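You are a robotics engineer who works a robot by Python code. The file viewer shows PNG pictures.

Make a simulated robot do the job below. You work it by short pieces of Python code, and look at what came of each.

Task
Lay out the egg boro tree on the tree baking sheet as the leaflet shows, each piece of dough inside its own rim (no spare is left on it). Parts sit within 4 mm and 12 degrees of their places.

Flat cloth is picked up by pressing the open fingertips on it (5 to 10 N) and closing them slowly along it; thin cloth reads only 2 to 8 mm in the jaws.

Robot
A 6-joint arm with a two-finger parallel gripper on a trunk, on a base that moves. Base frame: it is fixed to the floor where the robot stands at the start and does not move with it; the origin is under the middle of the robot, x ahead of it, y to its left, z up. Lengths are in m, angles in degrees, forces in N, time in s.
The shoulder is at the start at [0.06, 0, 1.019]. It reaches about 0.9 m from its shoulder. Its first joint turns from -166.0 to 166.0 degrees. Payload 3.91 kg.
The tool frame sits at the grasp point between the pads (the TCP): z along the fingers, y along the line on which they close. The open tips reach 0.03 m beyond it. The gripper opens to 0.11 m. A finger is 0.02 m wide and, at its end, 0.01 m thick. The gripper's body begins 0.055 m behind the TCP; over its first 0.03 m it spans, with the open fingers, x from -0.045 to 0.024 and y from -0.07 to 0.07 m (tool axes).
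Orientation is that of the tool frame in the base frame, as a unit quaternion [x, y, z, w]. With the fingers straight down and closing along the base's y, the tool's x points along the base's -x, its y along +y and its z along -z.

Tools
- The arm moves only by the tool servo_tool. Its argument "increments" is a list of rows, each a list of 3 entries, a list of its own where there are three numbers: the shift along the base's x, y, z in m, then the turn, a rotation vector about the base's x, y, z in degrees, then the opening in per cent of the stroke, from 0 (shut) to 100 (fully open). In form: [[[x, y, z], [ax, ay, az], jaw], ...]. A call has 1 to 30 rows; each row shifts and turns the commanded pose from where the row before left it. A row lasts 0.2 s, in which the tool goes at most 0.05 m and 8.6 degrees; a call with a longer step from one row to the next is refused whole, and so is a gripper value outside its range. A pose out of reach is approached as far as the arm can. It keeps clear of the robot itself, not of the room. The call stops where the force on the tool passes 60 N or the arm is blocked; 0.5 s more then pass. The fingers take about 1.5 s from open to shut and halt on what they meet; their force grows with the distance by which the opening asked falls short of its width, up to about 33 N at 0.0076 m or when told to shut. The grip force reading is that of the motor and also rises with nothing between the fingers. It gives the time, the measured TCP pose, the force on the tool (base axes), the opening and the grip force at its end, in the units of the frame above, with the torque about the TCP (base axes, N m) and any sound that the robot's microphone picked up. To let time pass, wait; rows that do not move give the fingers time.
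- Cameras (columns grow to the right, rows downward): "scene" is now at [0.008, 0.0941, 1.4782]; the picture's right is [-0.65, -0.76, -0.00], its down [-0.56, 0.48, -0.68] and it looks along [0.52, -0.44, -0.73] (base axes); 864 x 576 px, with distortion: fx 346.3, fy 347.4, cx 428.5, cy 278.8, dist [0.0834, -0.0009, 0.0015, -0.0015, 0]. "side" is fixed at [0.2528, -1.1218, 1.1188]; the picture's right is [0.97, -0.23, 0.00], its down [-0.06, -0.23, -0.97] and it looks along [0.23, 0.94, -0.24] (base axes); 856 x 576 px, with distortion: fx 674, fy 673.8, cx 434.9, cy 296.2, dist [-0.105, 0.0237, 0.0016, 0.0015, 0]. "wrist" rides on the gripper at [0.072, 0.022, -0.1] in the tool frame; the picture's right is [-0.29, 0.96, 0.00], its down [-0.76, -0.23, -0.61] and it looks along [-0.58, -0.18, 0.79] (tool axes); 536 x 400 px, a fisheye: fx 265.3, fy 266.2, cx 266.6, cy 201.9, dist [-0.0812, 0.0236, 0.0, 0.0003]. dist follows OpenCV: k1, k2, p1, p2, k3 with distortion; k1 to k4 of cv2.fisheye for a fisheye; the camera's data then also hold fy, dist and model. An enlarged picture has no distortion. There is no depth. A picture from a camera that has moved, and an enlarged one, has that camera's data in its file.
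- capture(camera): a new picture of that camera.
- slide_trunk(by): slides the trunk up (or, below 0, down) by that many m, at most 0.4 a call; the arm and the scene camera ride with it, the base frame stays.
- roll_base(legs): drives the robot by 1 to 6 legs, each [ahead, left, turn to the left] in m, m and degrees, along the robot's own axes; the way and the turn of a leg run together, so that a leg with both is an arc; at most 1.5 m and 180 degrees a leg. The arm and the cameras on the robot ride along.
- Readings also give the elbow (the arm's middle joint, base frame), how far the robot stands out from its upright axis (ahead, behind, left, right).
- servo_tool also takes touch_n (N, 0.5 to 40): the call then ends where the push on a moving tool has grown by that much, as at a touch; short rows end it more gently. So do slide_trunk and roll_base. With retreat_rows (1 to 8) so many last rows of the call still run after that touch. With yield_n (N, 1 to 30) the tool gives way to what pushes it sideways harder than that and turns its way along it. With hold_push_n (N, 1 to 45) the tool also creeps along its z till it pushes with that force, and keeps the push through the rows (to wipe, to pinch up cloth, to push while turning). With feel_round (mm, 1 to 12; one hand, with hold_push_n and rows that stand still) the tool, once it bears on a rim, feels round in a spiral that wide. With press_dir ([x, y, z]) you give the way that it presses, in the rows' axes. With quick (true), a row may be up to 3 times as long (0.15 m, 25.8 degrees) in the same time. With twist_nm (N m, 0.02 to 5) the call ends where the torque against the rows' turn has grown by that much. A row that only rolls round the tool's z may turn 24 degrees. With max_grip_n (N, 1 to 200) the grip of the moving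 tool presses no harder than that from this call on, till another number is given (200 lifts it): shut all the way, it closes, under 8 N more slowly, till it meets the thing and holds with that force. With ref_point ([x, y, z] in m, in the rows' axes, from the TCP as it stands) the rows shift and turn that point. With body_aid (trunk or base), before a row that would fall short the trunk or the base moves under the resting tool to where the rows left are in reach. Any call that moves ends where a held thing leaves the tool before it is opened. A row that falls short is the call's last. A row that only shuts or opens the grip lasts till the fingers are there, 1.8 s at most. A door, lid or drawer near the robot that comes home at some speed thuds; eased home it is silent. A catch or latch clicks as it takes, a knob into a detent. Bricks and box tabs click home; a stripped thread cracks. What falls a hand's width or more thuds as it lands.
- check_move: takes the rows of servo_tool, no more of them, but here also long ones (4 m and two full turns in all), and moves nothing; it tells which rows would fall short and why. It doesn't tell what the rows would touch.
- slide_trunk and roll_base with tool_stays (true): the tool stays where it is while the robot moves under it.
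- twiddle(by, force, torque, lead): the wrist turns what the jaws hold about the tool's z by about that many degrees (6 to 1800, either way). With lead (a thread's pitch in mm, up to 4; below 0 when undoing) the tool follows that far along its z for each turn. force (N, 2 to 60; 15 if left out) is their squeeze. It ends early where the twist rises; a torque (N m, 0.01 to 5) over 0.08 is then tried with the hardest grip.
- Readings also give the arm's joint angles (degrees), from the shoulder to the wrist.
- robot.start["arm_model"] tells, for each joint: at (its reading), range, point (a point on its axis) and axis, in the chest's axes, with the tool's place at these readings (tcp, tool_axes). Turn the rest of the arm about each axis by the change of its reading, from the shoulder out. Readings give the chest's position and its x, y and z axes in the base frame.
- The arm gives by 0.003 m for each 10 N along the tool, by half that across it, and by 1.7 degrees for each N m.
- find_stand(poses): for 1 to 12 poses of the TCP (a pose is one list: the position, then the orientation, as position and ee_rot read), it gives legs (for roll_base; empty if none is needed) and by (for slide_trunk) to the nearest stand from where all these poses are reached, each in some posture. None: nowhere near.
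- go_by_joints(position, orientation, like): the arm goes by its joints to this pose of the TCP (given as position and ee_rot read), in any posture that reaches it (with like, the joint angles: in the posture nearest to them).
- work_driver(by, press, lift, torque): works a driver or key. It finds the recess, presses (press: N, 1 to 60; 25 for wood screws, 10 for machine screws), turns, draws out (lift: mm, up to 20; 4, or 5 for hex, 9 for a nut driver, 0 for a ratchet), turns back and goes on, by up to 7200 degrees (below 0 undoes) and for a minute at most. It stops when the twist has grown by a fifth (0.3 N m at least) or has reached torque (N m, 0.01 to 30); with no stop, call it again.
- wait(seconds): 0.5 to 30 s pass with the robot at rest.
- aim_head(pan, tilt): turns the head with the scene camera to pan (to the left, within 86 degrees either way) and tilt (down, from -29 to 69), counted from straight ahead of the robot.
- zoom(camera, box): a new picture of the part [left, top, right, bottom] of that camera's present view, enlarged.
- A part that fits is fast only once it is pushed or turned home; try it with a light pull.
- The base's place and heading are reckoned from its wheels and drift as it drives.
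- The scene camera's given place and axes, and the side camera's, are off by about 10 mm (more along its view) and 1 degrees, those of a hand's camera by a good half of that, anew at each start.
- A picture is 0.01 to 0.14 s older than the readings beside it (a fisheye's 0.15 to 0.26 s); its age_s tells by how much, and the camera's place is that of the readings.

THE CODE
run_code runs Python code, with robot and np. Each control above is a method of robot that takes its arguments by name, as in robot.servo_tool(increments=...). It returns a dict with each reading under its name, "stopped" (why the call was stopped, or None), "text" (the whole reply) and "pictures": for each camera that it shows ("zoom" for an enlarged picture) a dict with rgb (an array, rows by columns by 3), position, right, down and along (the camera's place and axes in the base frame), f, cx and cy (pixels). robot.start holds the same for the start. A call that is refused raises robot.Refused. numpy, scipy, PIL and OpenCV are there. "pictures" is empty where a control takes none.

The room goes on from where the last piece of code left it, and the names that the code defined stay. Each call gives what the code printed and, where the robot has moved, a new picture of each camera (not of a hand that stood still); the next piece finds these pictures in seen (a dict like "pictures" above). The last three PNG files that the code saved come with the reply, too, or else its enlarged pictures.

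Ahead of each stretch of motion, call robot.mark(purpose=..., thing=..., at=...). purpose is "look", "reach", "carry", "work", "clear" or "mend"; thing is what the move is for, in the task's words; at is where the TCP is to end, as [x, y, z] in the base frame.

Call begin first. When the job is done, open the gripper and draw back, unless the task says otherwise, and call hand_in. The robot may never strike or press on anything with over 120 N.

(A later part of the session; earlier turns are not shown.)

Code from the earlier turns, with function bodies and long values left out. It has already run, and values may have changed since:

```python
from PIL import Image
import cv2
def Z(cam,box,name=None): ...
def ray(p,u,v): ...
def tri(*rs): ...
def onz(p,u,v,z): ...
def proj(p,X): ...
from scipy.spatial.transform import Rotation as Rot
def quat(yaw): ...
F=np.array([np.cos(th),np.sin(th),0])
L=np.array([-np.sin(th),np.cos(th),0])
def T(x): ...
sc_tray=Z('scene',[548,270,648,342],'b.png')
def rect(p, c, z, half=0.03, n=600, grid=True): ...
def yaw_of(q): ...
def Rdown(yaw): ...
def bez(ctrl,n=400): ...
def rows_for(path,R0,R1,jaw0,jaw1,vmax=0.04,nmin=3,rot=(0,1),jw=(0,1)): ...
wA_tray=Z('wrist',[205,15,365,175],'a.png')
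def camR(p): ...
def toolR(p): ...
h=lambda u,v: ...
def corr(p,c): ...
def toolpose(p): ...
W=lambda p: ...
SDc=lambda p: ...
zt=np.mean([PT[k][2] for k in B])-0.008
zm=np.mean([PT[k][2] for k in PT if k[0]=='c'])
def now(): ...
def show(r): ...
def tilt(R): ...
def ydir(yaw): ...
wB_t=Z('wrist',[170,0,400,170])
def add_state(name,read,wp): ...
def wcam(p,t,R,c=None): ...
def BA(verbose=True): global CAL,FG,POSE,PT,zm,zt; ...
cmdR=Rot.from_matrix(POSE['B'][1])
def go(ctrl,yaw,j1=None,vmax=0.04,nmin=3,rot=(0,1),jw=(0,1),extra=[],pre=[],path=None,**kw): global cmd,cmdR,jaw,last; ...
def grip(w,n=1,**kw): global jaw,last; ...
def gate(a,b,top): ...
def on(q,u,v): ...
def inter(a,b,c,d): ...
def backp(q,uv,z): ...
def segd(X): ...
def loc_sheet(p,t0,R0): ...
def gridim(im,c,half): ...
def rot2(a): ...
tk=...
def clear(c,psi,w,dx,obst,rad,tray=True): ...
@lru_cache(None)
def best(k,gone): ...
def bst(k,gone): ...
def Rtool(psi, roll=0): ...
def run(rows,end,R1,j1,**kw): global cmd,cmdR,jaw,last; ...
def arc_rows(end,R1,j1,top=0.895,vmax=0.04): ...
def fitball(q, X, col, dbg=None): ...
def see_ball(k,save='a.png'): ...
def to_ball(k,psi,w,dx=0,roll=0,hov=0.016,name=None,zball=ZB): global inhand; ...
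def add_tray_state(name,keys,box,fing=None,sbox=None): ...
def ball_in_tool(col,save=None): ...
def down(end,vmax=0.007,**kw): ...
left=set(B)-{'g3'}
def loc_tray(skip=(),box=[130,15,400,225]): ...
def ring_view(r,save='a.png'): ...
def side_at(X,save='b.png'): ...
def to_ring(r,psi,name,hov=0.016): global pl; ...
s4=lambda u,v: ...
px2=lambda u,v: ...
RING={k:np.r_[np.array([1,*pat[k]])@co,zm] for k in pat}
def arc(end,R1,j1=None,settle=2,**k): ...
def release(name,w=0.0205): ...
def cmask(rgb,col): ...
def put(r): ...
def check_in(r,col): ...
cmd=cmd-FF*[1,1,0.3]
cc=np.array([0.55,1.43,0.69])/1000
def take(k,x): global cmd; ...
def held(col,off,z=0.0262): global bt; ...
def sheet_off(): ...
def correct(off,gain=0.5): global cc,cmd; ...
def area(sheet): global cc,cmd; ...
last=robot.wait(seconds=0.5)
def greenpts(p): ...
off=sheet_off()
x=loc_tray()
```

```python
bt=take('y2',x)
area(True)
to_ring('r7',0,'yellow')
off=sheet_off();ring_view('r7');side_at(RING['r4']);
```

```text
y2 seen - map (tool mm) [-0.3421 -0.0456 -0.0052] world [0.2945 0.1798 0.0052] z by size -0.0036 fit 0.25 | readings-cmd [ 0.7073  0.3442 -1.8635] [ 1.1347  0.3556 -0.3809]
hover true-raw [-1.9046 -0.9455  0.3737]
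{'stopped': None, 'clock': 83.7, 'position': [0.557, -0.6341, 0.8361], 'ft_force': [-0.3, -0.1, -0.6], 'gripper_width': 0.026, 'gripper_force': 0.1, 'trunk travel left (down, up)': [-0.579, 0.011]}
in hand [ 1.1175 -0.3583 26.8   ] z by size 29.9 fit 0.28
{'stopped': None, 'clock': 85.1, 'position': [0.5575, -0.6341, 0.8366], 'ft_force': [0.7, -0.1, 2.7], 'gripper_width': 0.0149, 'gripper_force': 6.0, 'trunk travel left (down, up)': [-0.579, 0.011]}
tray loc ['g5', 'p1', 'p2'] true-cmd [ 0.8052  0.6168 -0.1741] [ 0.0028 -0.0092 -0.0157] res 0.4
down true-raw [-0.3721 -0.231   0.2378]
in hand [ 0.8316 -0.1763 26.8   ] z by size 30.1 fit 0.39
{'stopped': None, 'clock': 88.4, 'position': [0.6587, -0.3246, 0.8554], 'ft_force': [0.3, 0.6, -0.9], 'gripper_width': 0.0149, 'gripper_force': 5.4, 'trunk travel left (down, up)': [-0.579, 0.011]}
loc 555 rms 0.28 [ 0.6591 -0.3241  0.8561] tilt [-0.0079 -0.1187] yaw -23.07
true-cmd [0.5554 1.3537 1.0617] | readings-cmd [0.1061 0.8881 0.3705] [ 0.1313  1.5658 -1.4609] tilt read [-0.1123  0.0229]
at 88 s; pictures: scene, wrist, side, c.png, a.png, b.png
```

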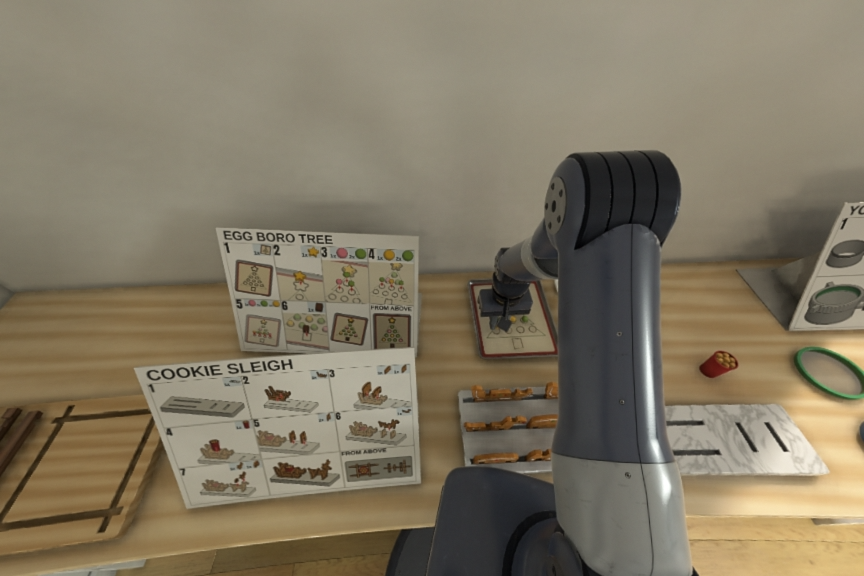

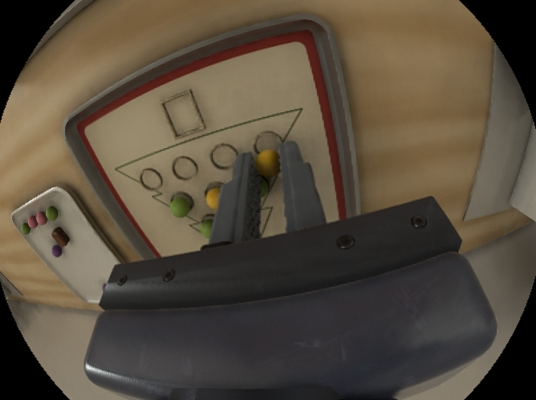

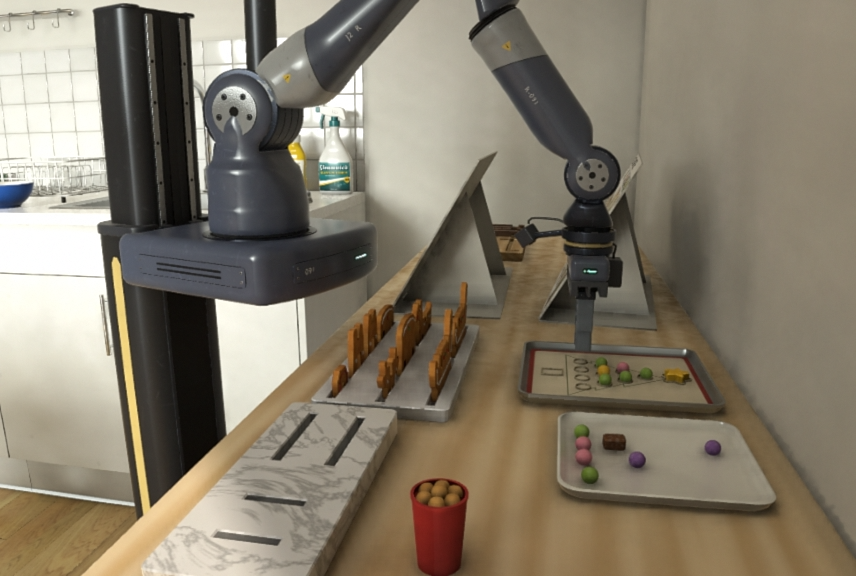

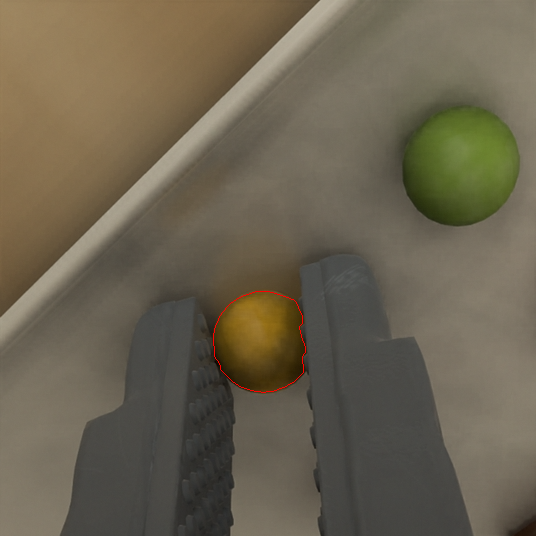

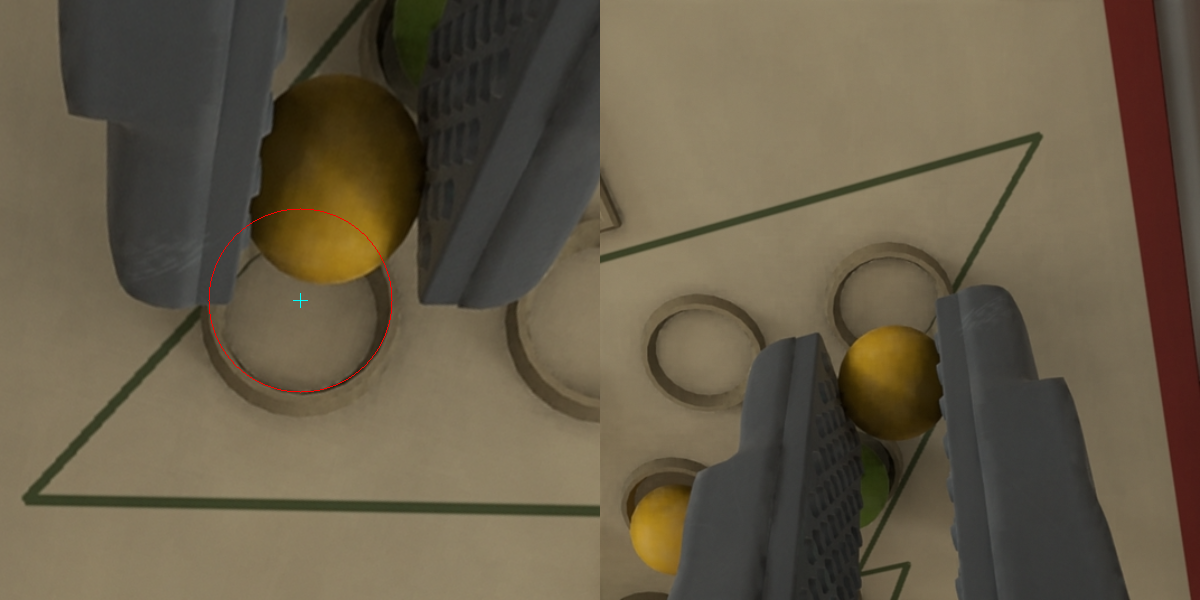

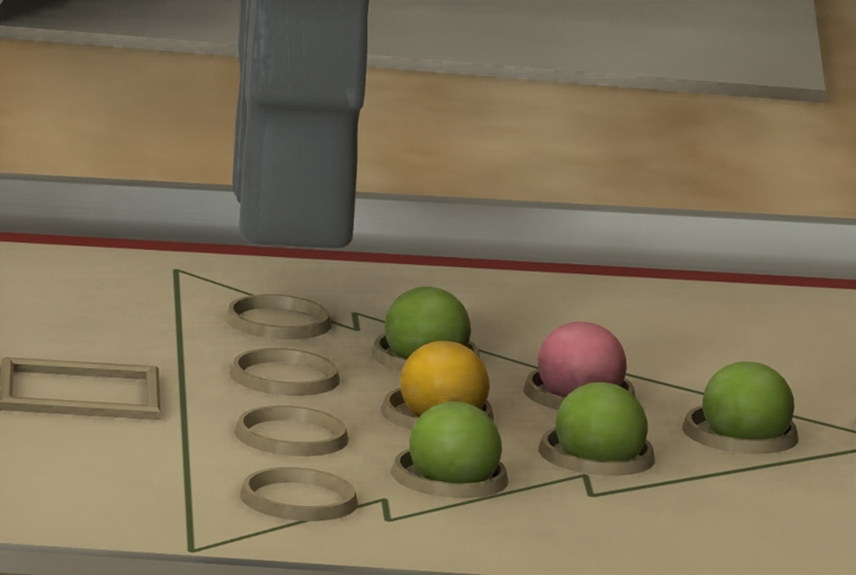

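```python
held('y',off,0.026);put('r7');check_in('r7','y');ring_view('r7','c.png')
release('yellow ball of dough');print('down true-raw',(sheet_off()+cc)*1000)
area(False)
X=to_ball('g5',-1.6,22)
x=loc_tray();side_at(PT['g5']);
```

```text
hover true-raw [1.1054 1.2237 0.919 ]
in hand [ 1.1697 -0.0055 26.    ] z by size 29.6 fit 0.54
{'stopped': None, 'clock': 89.6, 'position': [0.6582, -0.3247, 0.8375], 'ft_force': [0.1, 0.3, 0.8], 'gripper_width': 0.0149, 'gripper_force': 5.7, 'trunk travel left (down, up)': [-0.579, 0.011]}
loc 827 rms 0.29 [ 0.6584 -0.3263  0.8373] tilt [-0.0265 -0.0954] yaw -22.99
true-cmd [-0.3837 -0.5687 -0.5382] | readings-cmd [-0.6383  1.0775 -0.3295] [-0.2243 -0.9757 -1.5949] tilt read [-0.1123  0.0229]
ball - ring (f,l,z) [-0.131  -0.6734  7.5922]
{'stopped': None, 'clock': 90.2, 'position': [0.6582, -0.3247, 0.8378], 'ft_force': [0.6, 0.4, -0.3], 'gripper_width': 0.021, 'gripper_force': 0.1, 'trunk travel left (down, up)': [-0.579, 0.011]}
loc 771 rms 0.28 [ 0.6585 -0.3264  0.8365] tilt [-0.0746  0.0782] yaw -23.02
true-cmd [-0.3897 -0.6954 -1.3567] | readings-cmd [-0.6383  1.0775 -0.0295] [-0.1333 -0.997  -1.2474] tilt read [-0.1123  0.0229]
down true-raw [ 0.438  -0.1485 -0.3599]
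{'stopped': None, 'clock': 93.5, 'position': [0.5208, -0.621, 0.8522], 'ft_force': [0.0, -0.7, -0.3], 'gripper_width': 0.021, 'gripper_force': 0.0, 'trunk travel left (down, up)': [-0.579, 0.011]}
g5 seen - map (tool mm) [-0.0971  0.7278 -0.0317] world [0.3912 0.6213 0.0317] z by size -0.0028 fit 0.24 | readings-cmd [-0.1514 -0.5665 -0.6132] [ 0.4005 -1.0442  0.6767]
tray loc ['g4', 'g5', 'p1', 'p2'] true-cmd [-0.1439 -0.7193 -0.0296] [ 0.005  -0.0022  0.1513] res 0.5
at 94 s; pictures: scene, wrist, side, c.png, a.png, b.png
```

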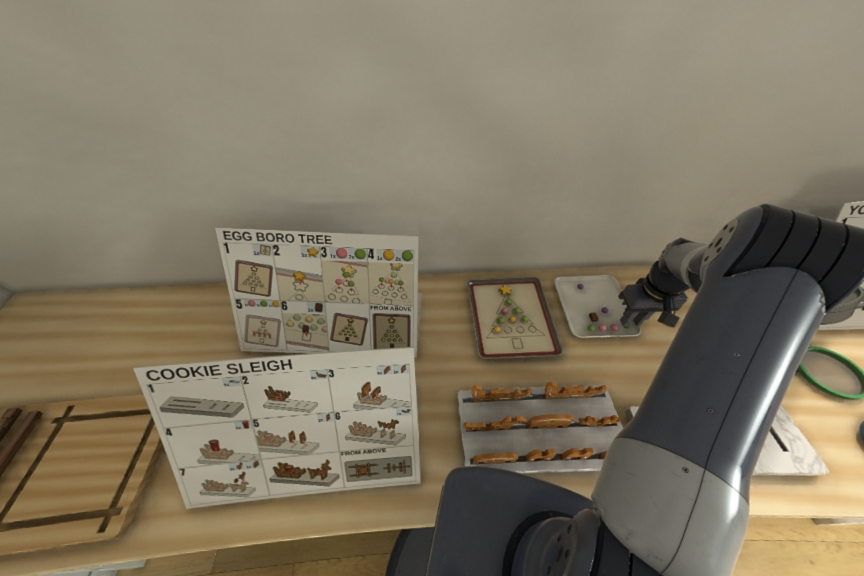

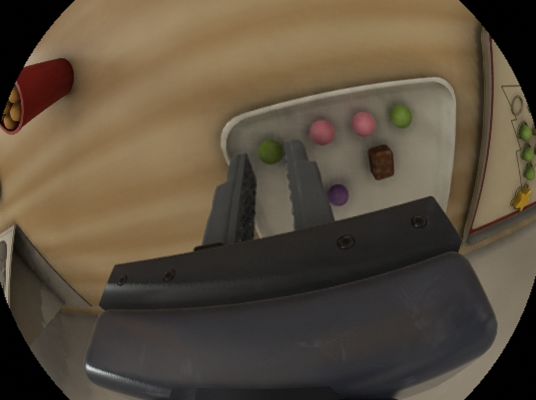

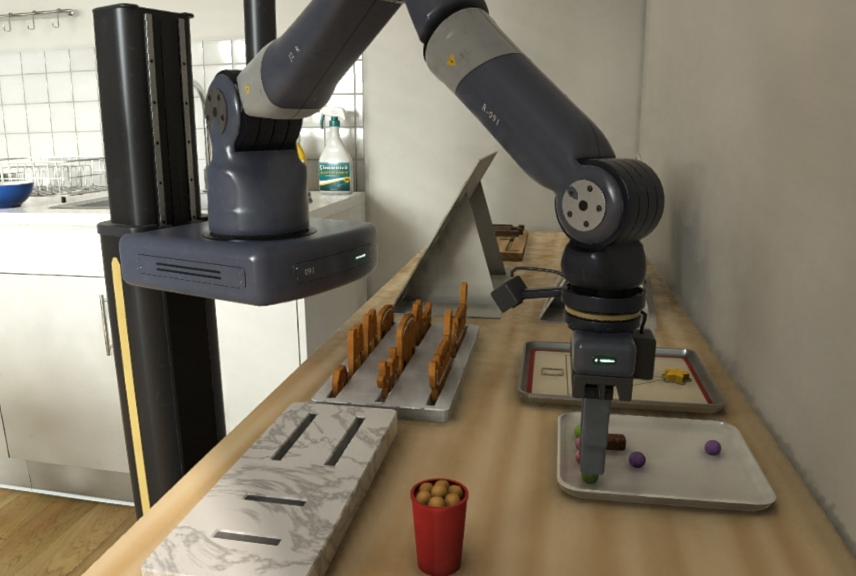

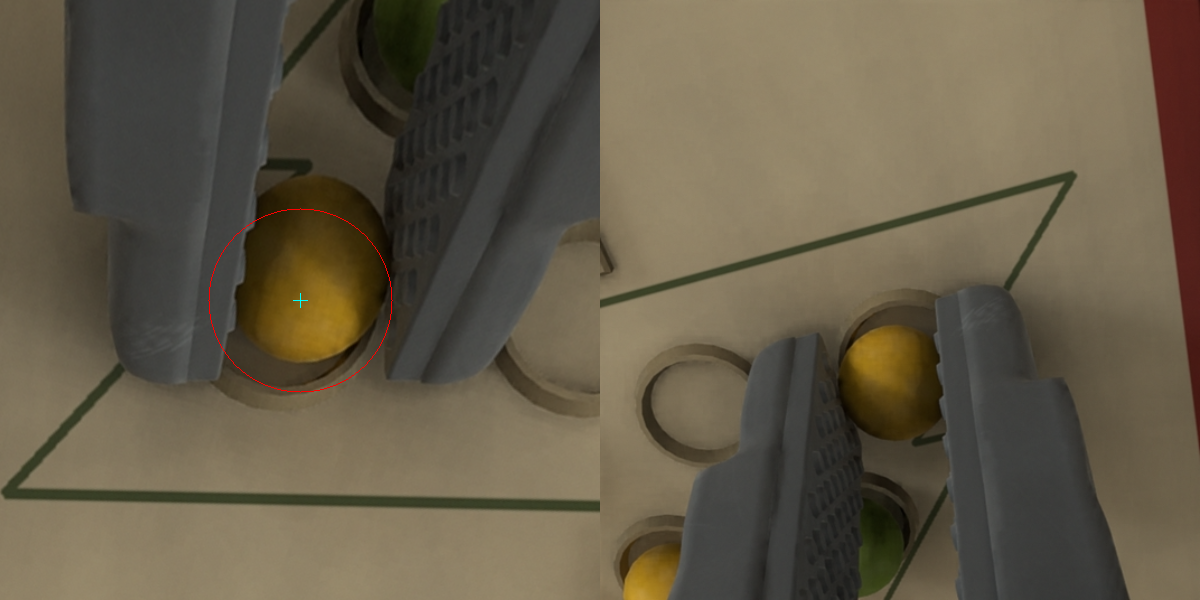

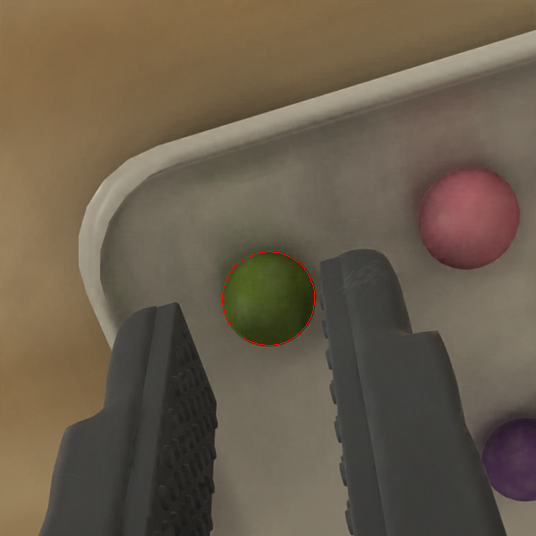

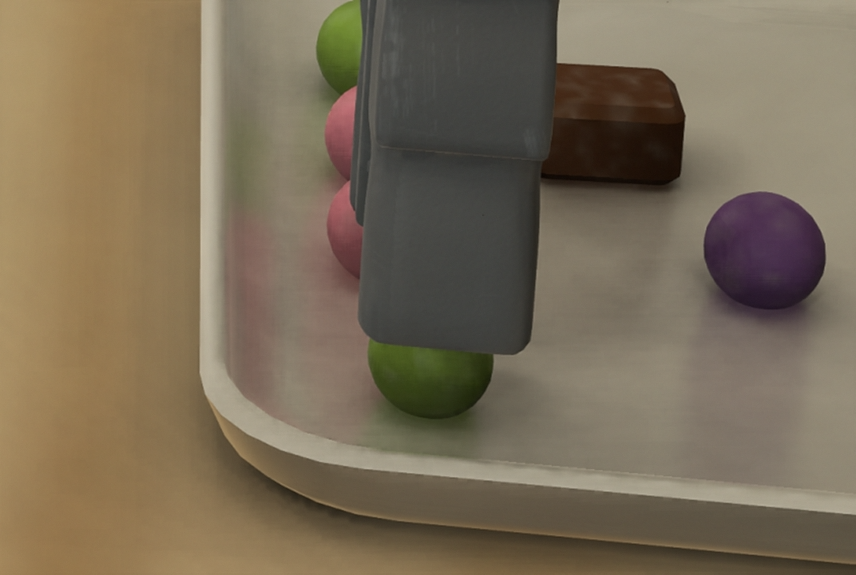

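```python
wG=Z('wrist',[300,60,460,200]);poseG=(cmd+x[:3],Rot.from_rotvec(x[3:]).as_matrix()@cmdR.as_matrix())
inhand[0]=0.0015
bt=take('g5',x)
area(True)
to_ring('r9',0,'green')
off=sheet_off();ring_view('r9');sG=side_at(PT['g4']);
```

```text
g5 seen - map (tool mm) [-0.2598  0.0253 -0.0317] world [ 0.2468 -0.0852  0.0317] z by size -0.003 fit 0.25 | readings-cmd [-0.0075  0.1528 -0.5836] [ 0.5444 -0.3249  0.7063]
hover true-raw [-0.5939 -1.4693  0.4204]
{'stopped': None, 'clock': 94.6, 'position': [0.5218, -0.62, 0.8371], 'ft_force': [0.9, -0.8, 0.4], 'gripper_width': 0.021, 'gripper_force': 0.1, 'trunk travel left (down, up)': [-0.579, 0.011]}
in hand [ 1.5914 -0.4337 26.8   ] z by size 30.1 fit 0.25
{'stopped': None, 'clock': 95.5, 'position': [0.5223, -0.6202, 0.8369], 'ft_force': [-0.5, 0.7, 0.2], 'gripper_width': 0.0149, 'gripper_force': 3.4, 'trunk travel left (down, up)': [-0.579, 0.011]}
tray loc ['g4', 'p1', 'p2'] true-cmd [-0.4779  0.6241 -0.6   ] [-0.0239  0.0145  0.2477] res 0.1
down true-raw [-0.9999 -0.4855 -0.1648]
in hand [ 0.1227 -0.3507 26.8   ] z by size 28.2 fit 0.57
{'stopped': None, 'clock': 98.5, 'position': [0.6312, -0.3786, 0.8543], 'ft_force': [0.0, -0.1, 0.0], 'gripper_width': 0.0149, 'gripper_force': 3.4, 'trunk travel left (down, up)': [-0.579, 0.011]}
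loc 667 rms 0.27 [ 0.6313 -0.3807  0.8543] tilt [0.0396 0.1062] yaw -23.0
true-cmd [-1.3742  0.4565 -0.6972] | readings-cmd [-1.4443  2.5362 -0.7295] [-2.5229  0.9468 -0.5911] tilt read [-0.0206  0.4719]
at 99 s; pictures: scene, wrist, side, c.png, a.png, b.png
```

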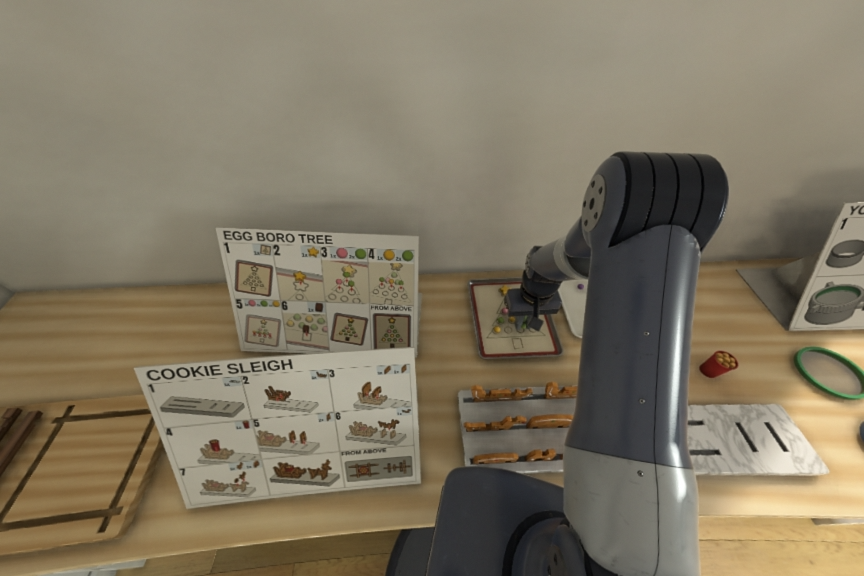

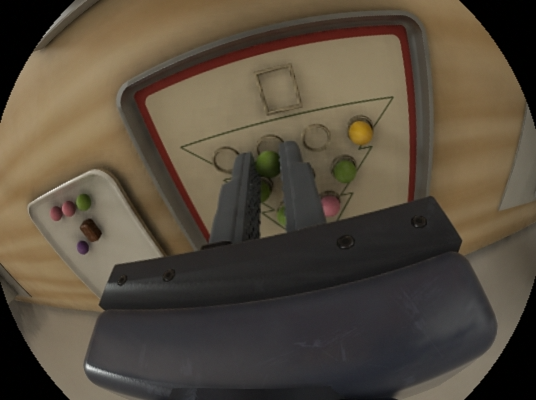

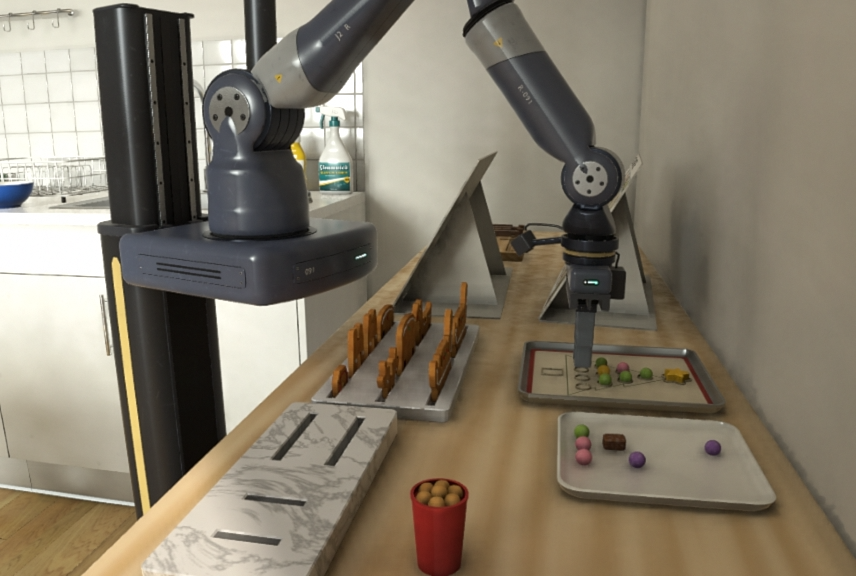

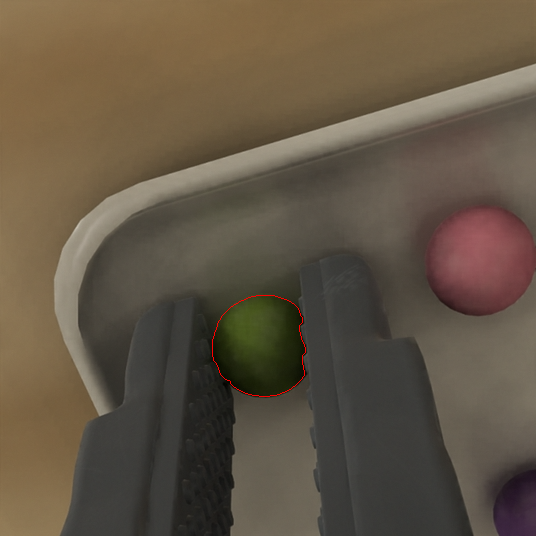

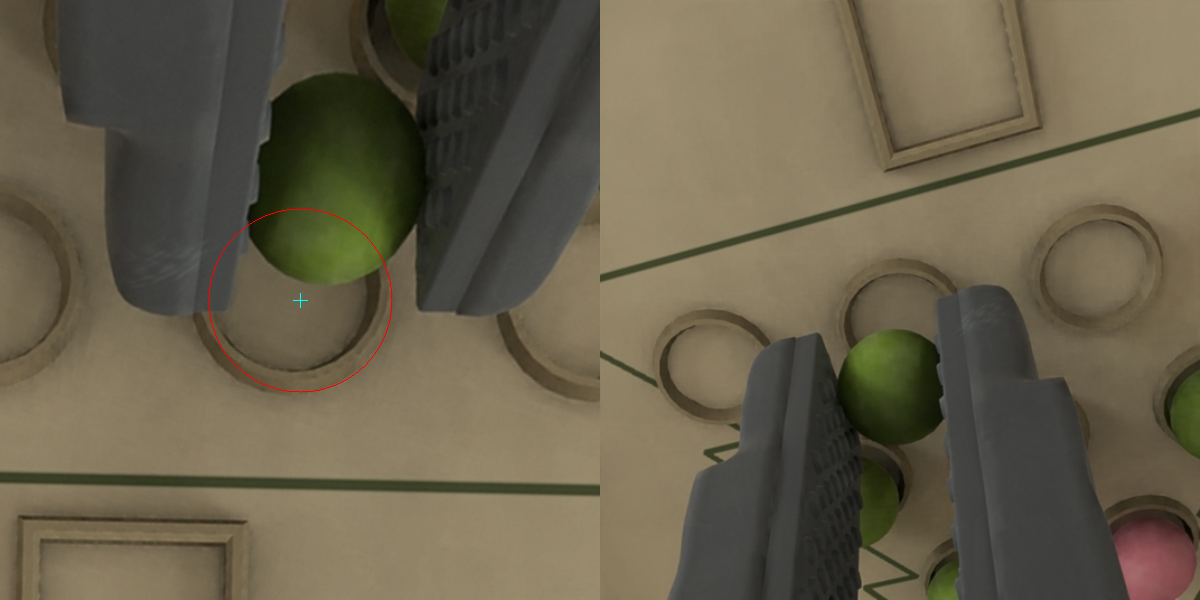

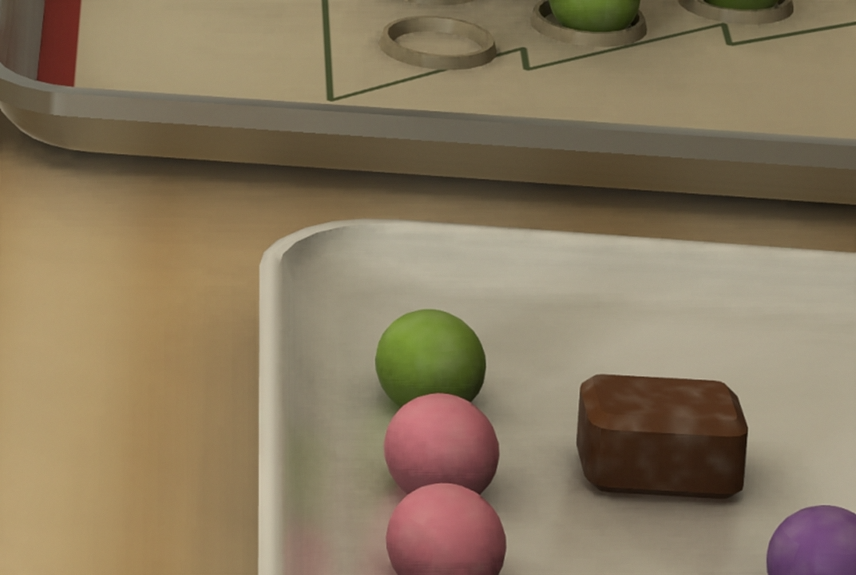

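```python
qs_=SDc(sG)
for z in (0.809,0.810,0.811):
    print(z,T(onz(qs_,279,362,z))*1000,T(onz(qs_,259,362,z))*1000,'left edge',T(onz(qs_,600,234,z))*1000,T(onz(wcam(wA_tray,*POSE['A']),*h(1010,520),z))*1000,T(onz(corr(sc_tray,CAL['sc0']),187,372,z))*1000)
print('g4',T(PT['g4'])*1000,'p1',T(PT['p1'])*1000,'p2',T(PT['p2'])*1000)
cK=0.7513*F-0.296*L
ims=[gridim(rect(q,cK,zt+0.0105,0.025,500),cK,0.025) for q in (wcam(wA_tray,*POSE['A']),wcam(wB_t,*POSE['Bw']),wcam(wG,*poseG))]
Image.fromarray(np.hstack(ims)).save('a.png')
Mt=np.array([F,L,[0,0,1]])
def boxd(Pt,c,R,w):
    q=(Pt-c)@R
    e=np.stack([np.abs(q[:,0])-10,np.abs(np.abs(q[:,1])-(w/2+5.1))-5.1,q[:,2]-30],1)
    return np.linalg.norm(np.maximum(e,0),axis=1)+np.minimum(e.max(1),0)
ls=np.arange(-345,-245,1.0)
wall=np.array([[697.8+0.028*(l+277)+df,l,z] for l in ls for df,z in ((-3,810),(-1.5,810),(0,810),(0.5,808.5),(1,807),(1.6,805.5),(2.5,804))])
trunk=np.array([[a,b,z] for a,b in tk for z in (804,806,808,810,812)])
def clear3(k,psi,roll,w,dx,dy,zball,others):
    R=Mt@Rtool(psi,roll).as_matrix();c=T(PT[k])*1000-R@np.array([dx,dy,zball])
    cor=np.array([[a,b,30] for a in (-10,10) for b in (-w/2-10.2,w/2+10.2)])@R.T+c
    return dict(wall=boxd(wall,c,R,w).min(),trunk=boxd(trunk,c,R,w).min()-2,nb=boxd(np.array([T(PT[j])*1000 for j in others]),c,R,w).min()-8,floor=cor[:,2].min()-zt*1000,own=w/2-8-abs(dy))
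out=[]
for psi in list(range(20,60,5))+list(range(75,106,5)):
  for roll in (-14,-12,-10,-8,-4,0,4,8,10,12,14):
    for dx in (0,2,3,4,5):
      for dy in (-0.5,0,0.5):
        d=clear3('g4',psi,roll,21,dx,dy,27.5,['p1']);out.append((round(min(d.values()),2),psi,roll,dx,dy,{k:round(float(v),1) for k,v in d.items()}))
out.sort(key=lambda o:-o[0])
for o in out[:10]: print(o)
for o in [o for o in out if o[1]>70][:6]: print(o)
```

```text
0.809 [ 697.9144 -278.1313  809.    ] [ 694.9844 -278.5786  809.    ] left edge [ 749.4565 -224.1954  809.    ] [ 754.6261 -228.2897  809.    ] [ 756.6884 -227.5133  809.    ]
0.81 [ 697.7976 -280.2498  810.    ] [ 694.877  -280.6956  810.    ] left edge [ 749.1724 -226.4889  810.    ] [ 754.4486 -228.724   810.    ] [ 756.1049 -227.0057  810.    ]
0.811 [ 697.6807 -282.3682  811.    ] [ 694.7697 -282.8127  811.    ] left edge [ 748.8883 -228.7824  811.    ] [ 754.2711 -229.1582  811.    ] [ 755.5214 -226.498   811.    ]
g4 [ 719.9585 -277.1127  810.0303] p1 [ 719.6279 -305.3045  810.0403] p2 [ 718.4499 -332.9385  810.0447]
(2.0, 45, 0, 5, -0.5, {'wall': 2.4, 'trunk': 2.0, 'nb': 7.2, 'floor': 5.5, 'own': 2.0})
(2.0, 55, -10, 5, -0.5, {'wall': 2.0, 'trunk': 2.1, 'nb': 10.3, 'floor': 2.0, 'own': 2.0})
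(np.float64(1.98), 50, -8, 5, -0.5, {'wall': 2.4, 'trunk': 2.0, 'nb': 8.8, 'floor': 2.7, 'own': 2.0})
(np.float64(1.94), 45, 4, 5, -0.5, {'wall': 2.0, 'trunk': 1.9, 'nb': 7.2, 'floor': 4.0, 'own': 2.0})
(np.float64(1.94), 50, 0, 5, 0, {'wall': 1.9, 'trunk': 2.0, 'nb': 8.8, 'floor': 5.5, 'own': 2.5})
(np.float64(1.92), 50, -4, 5, -0.5, {'wall': 1.9, 'trunk': 2.3, 'nb': 8.8, 'floor': 4.1, 'own': 2.0})
(np.float64(1.84), 85, -10, 4, 0.5, {'wall': 1.9, 'trunk': 2.5, 'nb': 15.8, 'floor': 1.8, 'own': 2.0})
(np.float64(1.84), 85, -10, 5, 0.5, {'wall': 1.9, 'trunk': 3.5, 'nb': 16.8, 'floor': 1.8, 'own': 2.0})
(np.float64(1.84), 90, -10, 2, 0.5, {'wall': 1.8, 'trunk': 2.4, 'nb': 14.4, 'floor': 1.8, 'own': 2.0})
(np.float64(1.82), 90, -10, 3, 0.5, {'wall': 1.8, 'trunk': 3.4, 'nb': 15.3, 'floor': 1.8, 'own': 2.0})
(np.float64(1.84), 85, -10, 4, 0.5, {'wall': 1.9, 'trunk': 2.5, 'nb': 15.8, 'floor': 1.8, 'own': 2.0})
(np.float64(1.84), 85, -10, 5, 0.5, {'wall': 1.9, 'trunk': 3.5, 'nb': 16.8, 'floor': 1.8, 'own': 2.0})
(np.float64(1.84), 90, -10, 2, 0.5, {'wall': 1.8, 'trunk': 2.4, 'nb': 14.4, 'floor': 1.8, 'own': 2.0})
(np.float64(1.82), 90, -10, 3, 0.5, {'wall': 1.8, 'trunk': 3.4, 'nb': 15.3, 'floor': 1.8, 'own': 2.0})
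(np.float64(1.8), 90, -10, 4, 0.5, {'wall': 1.8, 'trunk': 4.4, 'nb': 16.2, 'floor': 1.8, 'own': 2.0})
(np.float64(1.78), 90, -10, 5, 0.5, {'wall': 1.8, 'trunk': 5.4, 'nb': 17.1, 'floor': 1.8, 'own': 2.0})
at 99 s; pictures: a.png
```

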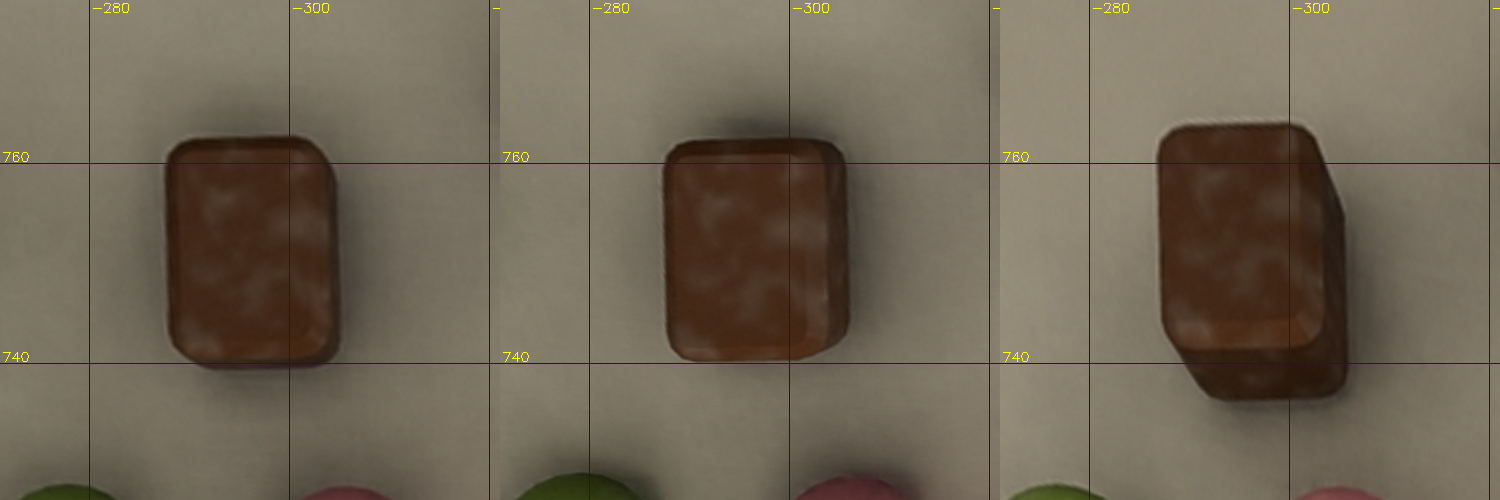

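```python
held('g',off,0.026);put('r9');check_in('r9','g');ring_view('r9','c.png')
release('green ball of dough',0.021);o9=sheet_off();print('down true-raw',(o9+cc)*1000)
COL={'r1':'g','r2':'p','r3':'g','r4':'g','r5':'y','r6':'g','r7':'y','r8':'g','r9':'g','r10':'p'}
PB={}
def placed(keys,off):
    p=Z('wrist',[160,60,400,235]);q=wcam(p,cmd+off,cmdR.as_matrix())
    for k in keys:
        try:
            d,rng,e=fitball(q,RING[k]+[0,0,0.008],COL[k]);o=q['position'];X=o+d*(zm+0.008-o[2])/d[2]
            print(k,T(X-RING[k])[:2]*1000,'fit',round(e,2),'size',round(rng/np.linalg.norm(X-o),3))
            if e<0.6: PB[k]=X
        except Exception as ex: print(k,'hidden')
placed(['r4','r5','r7','r9'],o9)
area(False)
X=to_ball('g4',45,21,dx=5,zball=0.0273,hov=0.014)
x=loc_tray();side_at(PT['g4']);
```

```text
hover true-raw [-0.8242  0.3265 -0.1825]
in hand [ 0.5293 -0.2243 26.    ] z by size 27.9 fit 0.54
{'stopped': None, 'clock': 99.8, 'position': [0.6334, -0.3811, 0.8383], 'ft_force': [-0.1, 0.8, 1.4], 'gripper_width': 0.0149, 'gripper_force': 3.3, 'trunk travel left (down, up)': [-0.579, 0.011]}
loc 1036 rms 0.3 [ 0.633  -0.3816  0.8381] tilt [0.0141 0.1256] yaw -22.99
true-cmd [ 0.0166 -0.2011  0.2887] | readings-cmd [0.4308 0.3114 0.4705] [-1.368  -0.92    0.1697] tilt read [-0.0206  0.4719]
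ball - ring (f,l,z) [ 0.0938 -0.1786  8.6013]
{'stopped': None, 'clock': 100.3, 'position': [0.6332, -0.3807, 0.8384], 'ft_force': [0.2, 1.1, 0.2], 'gripper_width': 0.021, 'gripper_force': 0.1, 'trunk travel left (down, up)': [-0.579, 0.011]}
loc 1007 rms 0.29 [ 0.6327 -0.3812  0.8378] tilt [-0.0156  0.0664] yaw -22.96
true-cmd [-0.3187  0.1748 -0.0012] | readings-cmd [0.2308 0.7114 0.5705] [-1.2847 -0.6439 -0.0316] tilt read [-0.2244  0.046 ]
down true-raw [-0.4558  0.2731  0.2658]
r4 [-1.4422 -0.066 ] fit 0.24 size 1.019
r5 hidden
r7 [-1.0171 -1.2117] fit 0.38 size 1.009
r9 [-1.9835  0.4326] fit 0.36 size 1.003
{'stopped': None, 'clock': 102.8, 'position': [0.5592, -0.5344, 0.8493], 'ft_force': [-0.1, -0.6, 0.1], 'gripper_width': 0.021, 'gripper_force': 0.0, 'trunk travel left (down, up)': [-0.579, 0.011]}
g4 seen - map (tool mm) [-0.3443 -0.3946 -0.0147] world [ 0.467  -0.2369  0.0147] z by size -0.0007 fit 0.23 | readings-cmd [ 0.1153  0.1207 -2.0303] [-0.1907  1.5687 -2.1685]
tray loc ['g4', 'p1', 'p2', 'v2'] true-cmd [ 0.5453  0.3397 -1.4214] [ 0.008   0.0292 -0.0739] res 0.4
at 103 s; pictures: scene, wrist, side, c.png, a.png, b.png
```

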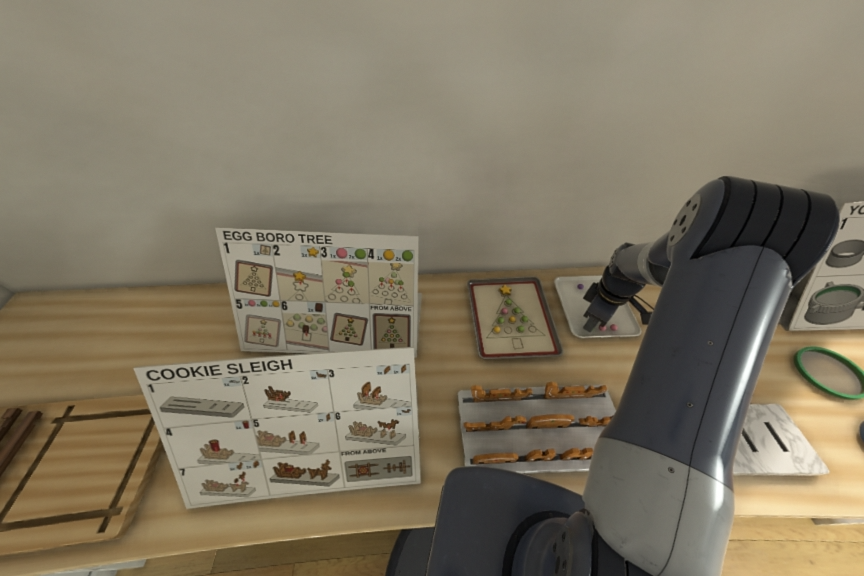

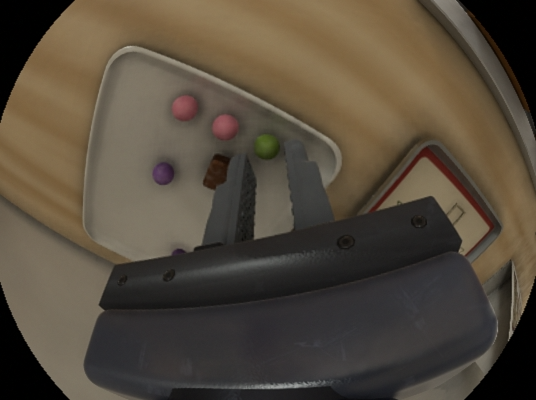

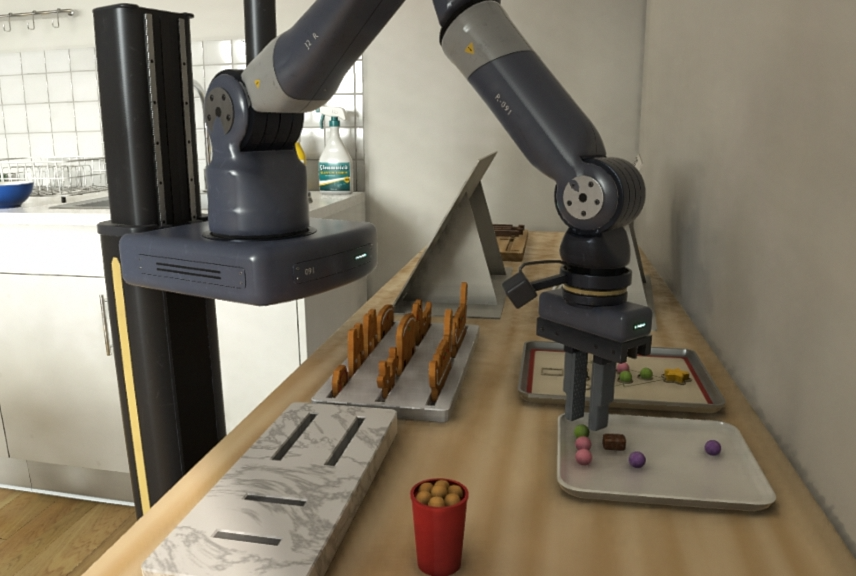

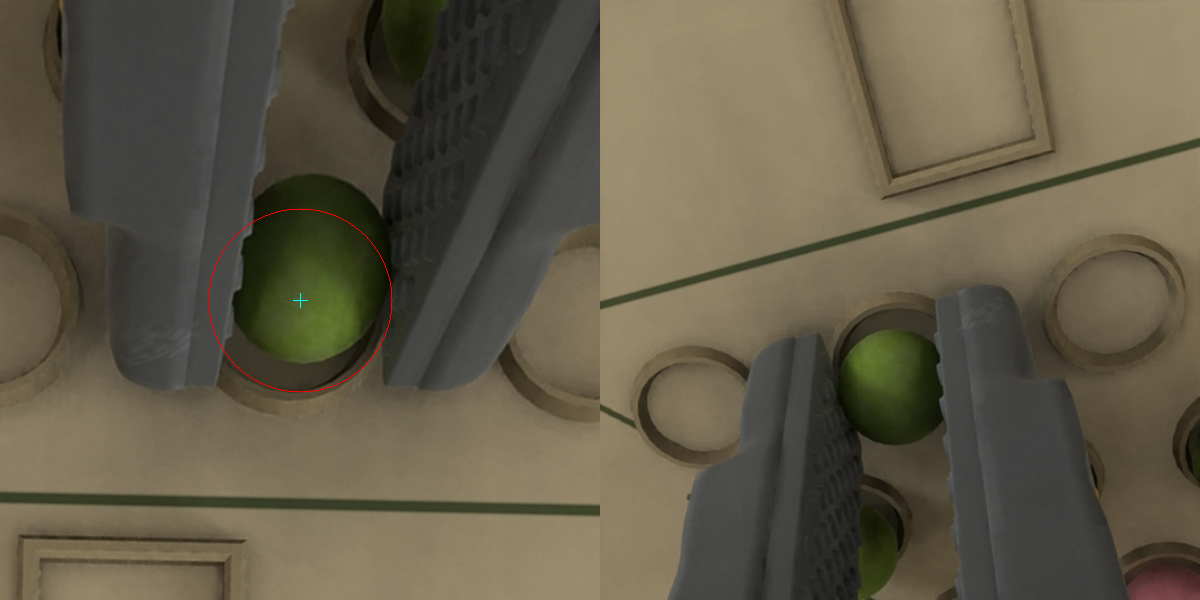

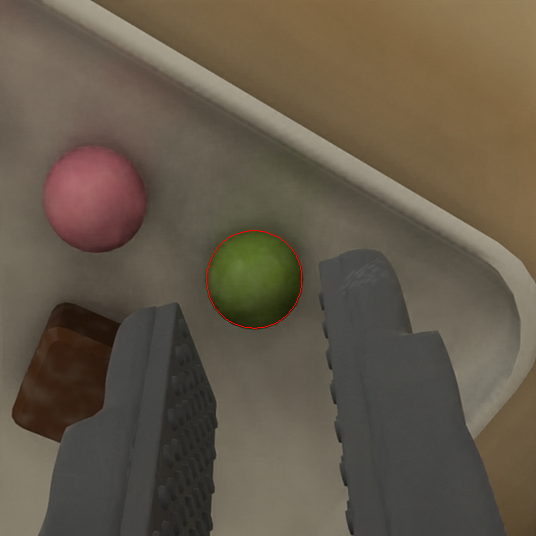

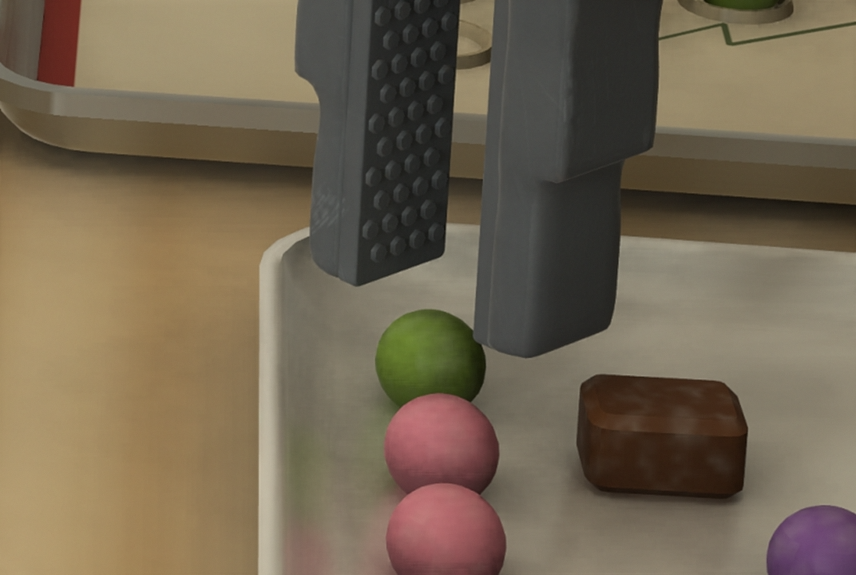

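```python
def take(k,x,gain=0.5,**kw):
    global cmd
    cmd=cmd+x[:3];X=see_ball(k,None);cmd=cmd-x[:3]
    if np.linalg.norm(X-PT[k])>0.0012: raise RuntimeError('ball and map differ')
    correct(x[:3],gain)
    down((X+PT[k])/2-cmdR.apply(inhand),**kw)
    b=ball_in_tool(k[0])
    if abs(b[0])>0.0075: raise RuntimeError('too near the edge')
    grip(0,max_grip_n=4);left.discard(k)
    if not 0.014<last['gripper_width']<0.017: raise RuntimeError('odd grip')
    try: print('down true-raw',(loc_tray()[:3]+cc)*1000)
    except Exception as e: print('no loc',e)
    return ball_in_tool(k[0],'c.png')
inhand[0]=0.0047
bt=take('g4',x,0.65,vmax=0.005,touch_n=3)
side_at(PT['g4'])
for k in ('r1','r2','r3','r5','r6'): PB.setdefault(k,RING[k]+[0,0,0.008])
ob_=np.array([T(v)[:2]*1000 for v in PB.values()])
print([(psi,round(float(clear(T(RING['r8'])[:2]*1000,psi,19.5,bt[0]*1000,ob_,8,False)),1)) for psi in range(-20,130,5)])
```

```text
g4 seen - map (tool mm) [-0.3279 -0.0894 -0.0147] world [0.3375 0.0399 0.0147] z by size -0.0022 fit 0.23 | readings-cmd [-0.4299 -0.219  -0.6088] [-0.7359  1.2289 -0.7471]
hover true-raw [ 0.0953 -0.4103 -0.9714]
{'stopped': None, 'clock': 104.1, 'position': [0.5564, -0.5332, 0.838], 'ft_force': [1.5, 0.3, -0.2], 'gripper_width': 0.021, 'gripper_force': 0.0, 'trunk travel left (down, up)': [-0.579, 0.011]}
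in hand [ 4.1436 -0.5824 27.3   ] z by size 30.0 fit 0.23
{'stopped': None, 'clock': 104.9, 'position': [0.5583, -0.5349, 0.837], 'ft_force': [-0.6, 0.8, 0.4], 'gripper_width': 0.015, 'gripper_force': 3.3, 'trunk travel left (down, up)': [-0.579, 0.011]}
tray loc ['p1', 'p2'] true-cmd [-1.0024  0.0267  0.6037] [-0.003   0.0074 -0.1026] res 0.1
down true-raw [-1.098  -0.5025  0.1298]
in hand [ 3.4782 -0.0912 27.3   ] z by size 29.3 fit 0.36
[(-20, -1.6), (-15, -0.2), (-10, 0.8), (-5, 1.2), (0, 1.3), (5, 1.2), (10, 0.9), (15, 0.4), (20, -0.8), (25, -1.3), (30, -2.4), (35, -2.8), (40, -2.1), (45, -0.7), (50, 1.0), (55, 2.6), (60, 2.7), (65, 2.6), (70, 1.4), (75, -0.3), (80, -1.7), (85, -2.4), (90, -2.1), (95, -1.1), (100, -0.1), (105, 0.7), (110, 1.2), (115, 1.6), (120, 1.7), (125, 1.5)]
at 105 s; pictures: scene, wrist, side, c.png, b.png
```

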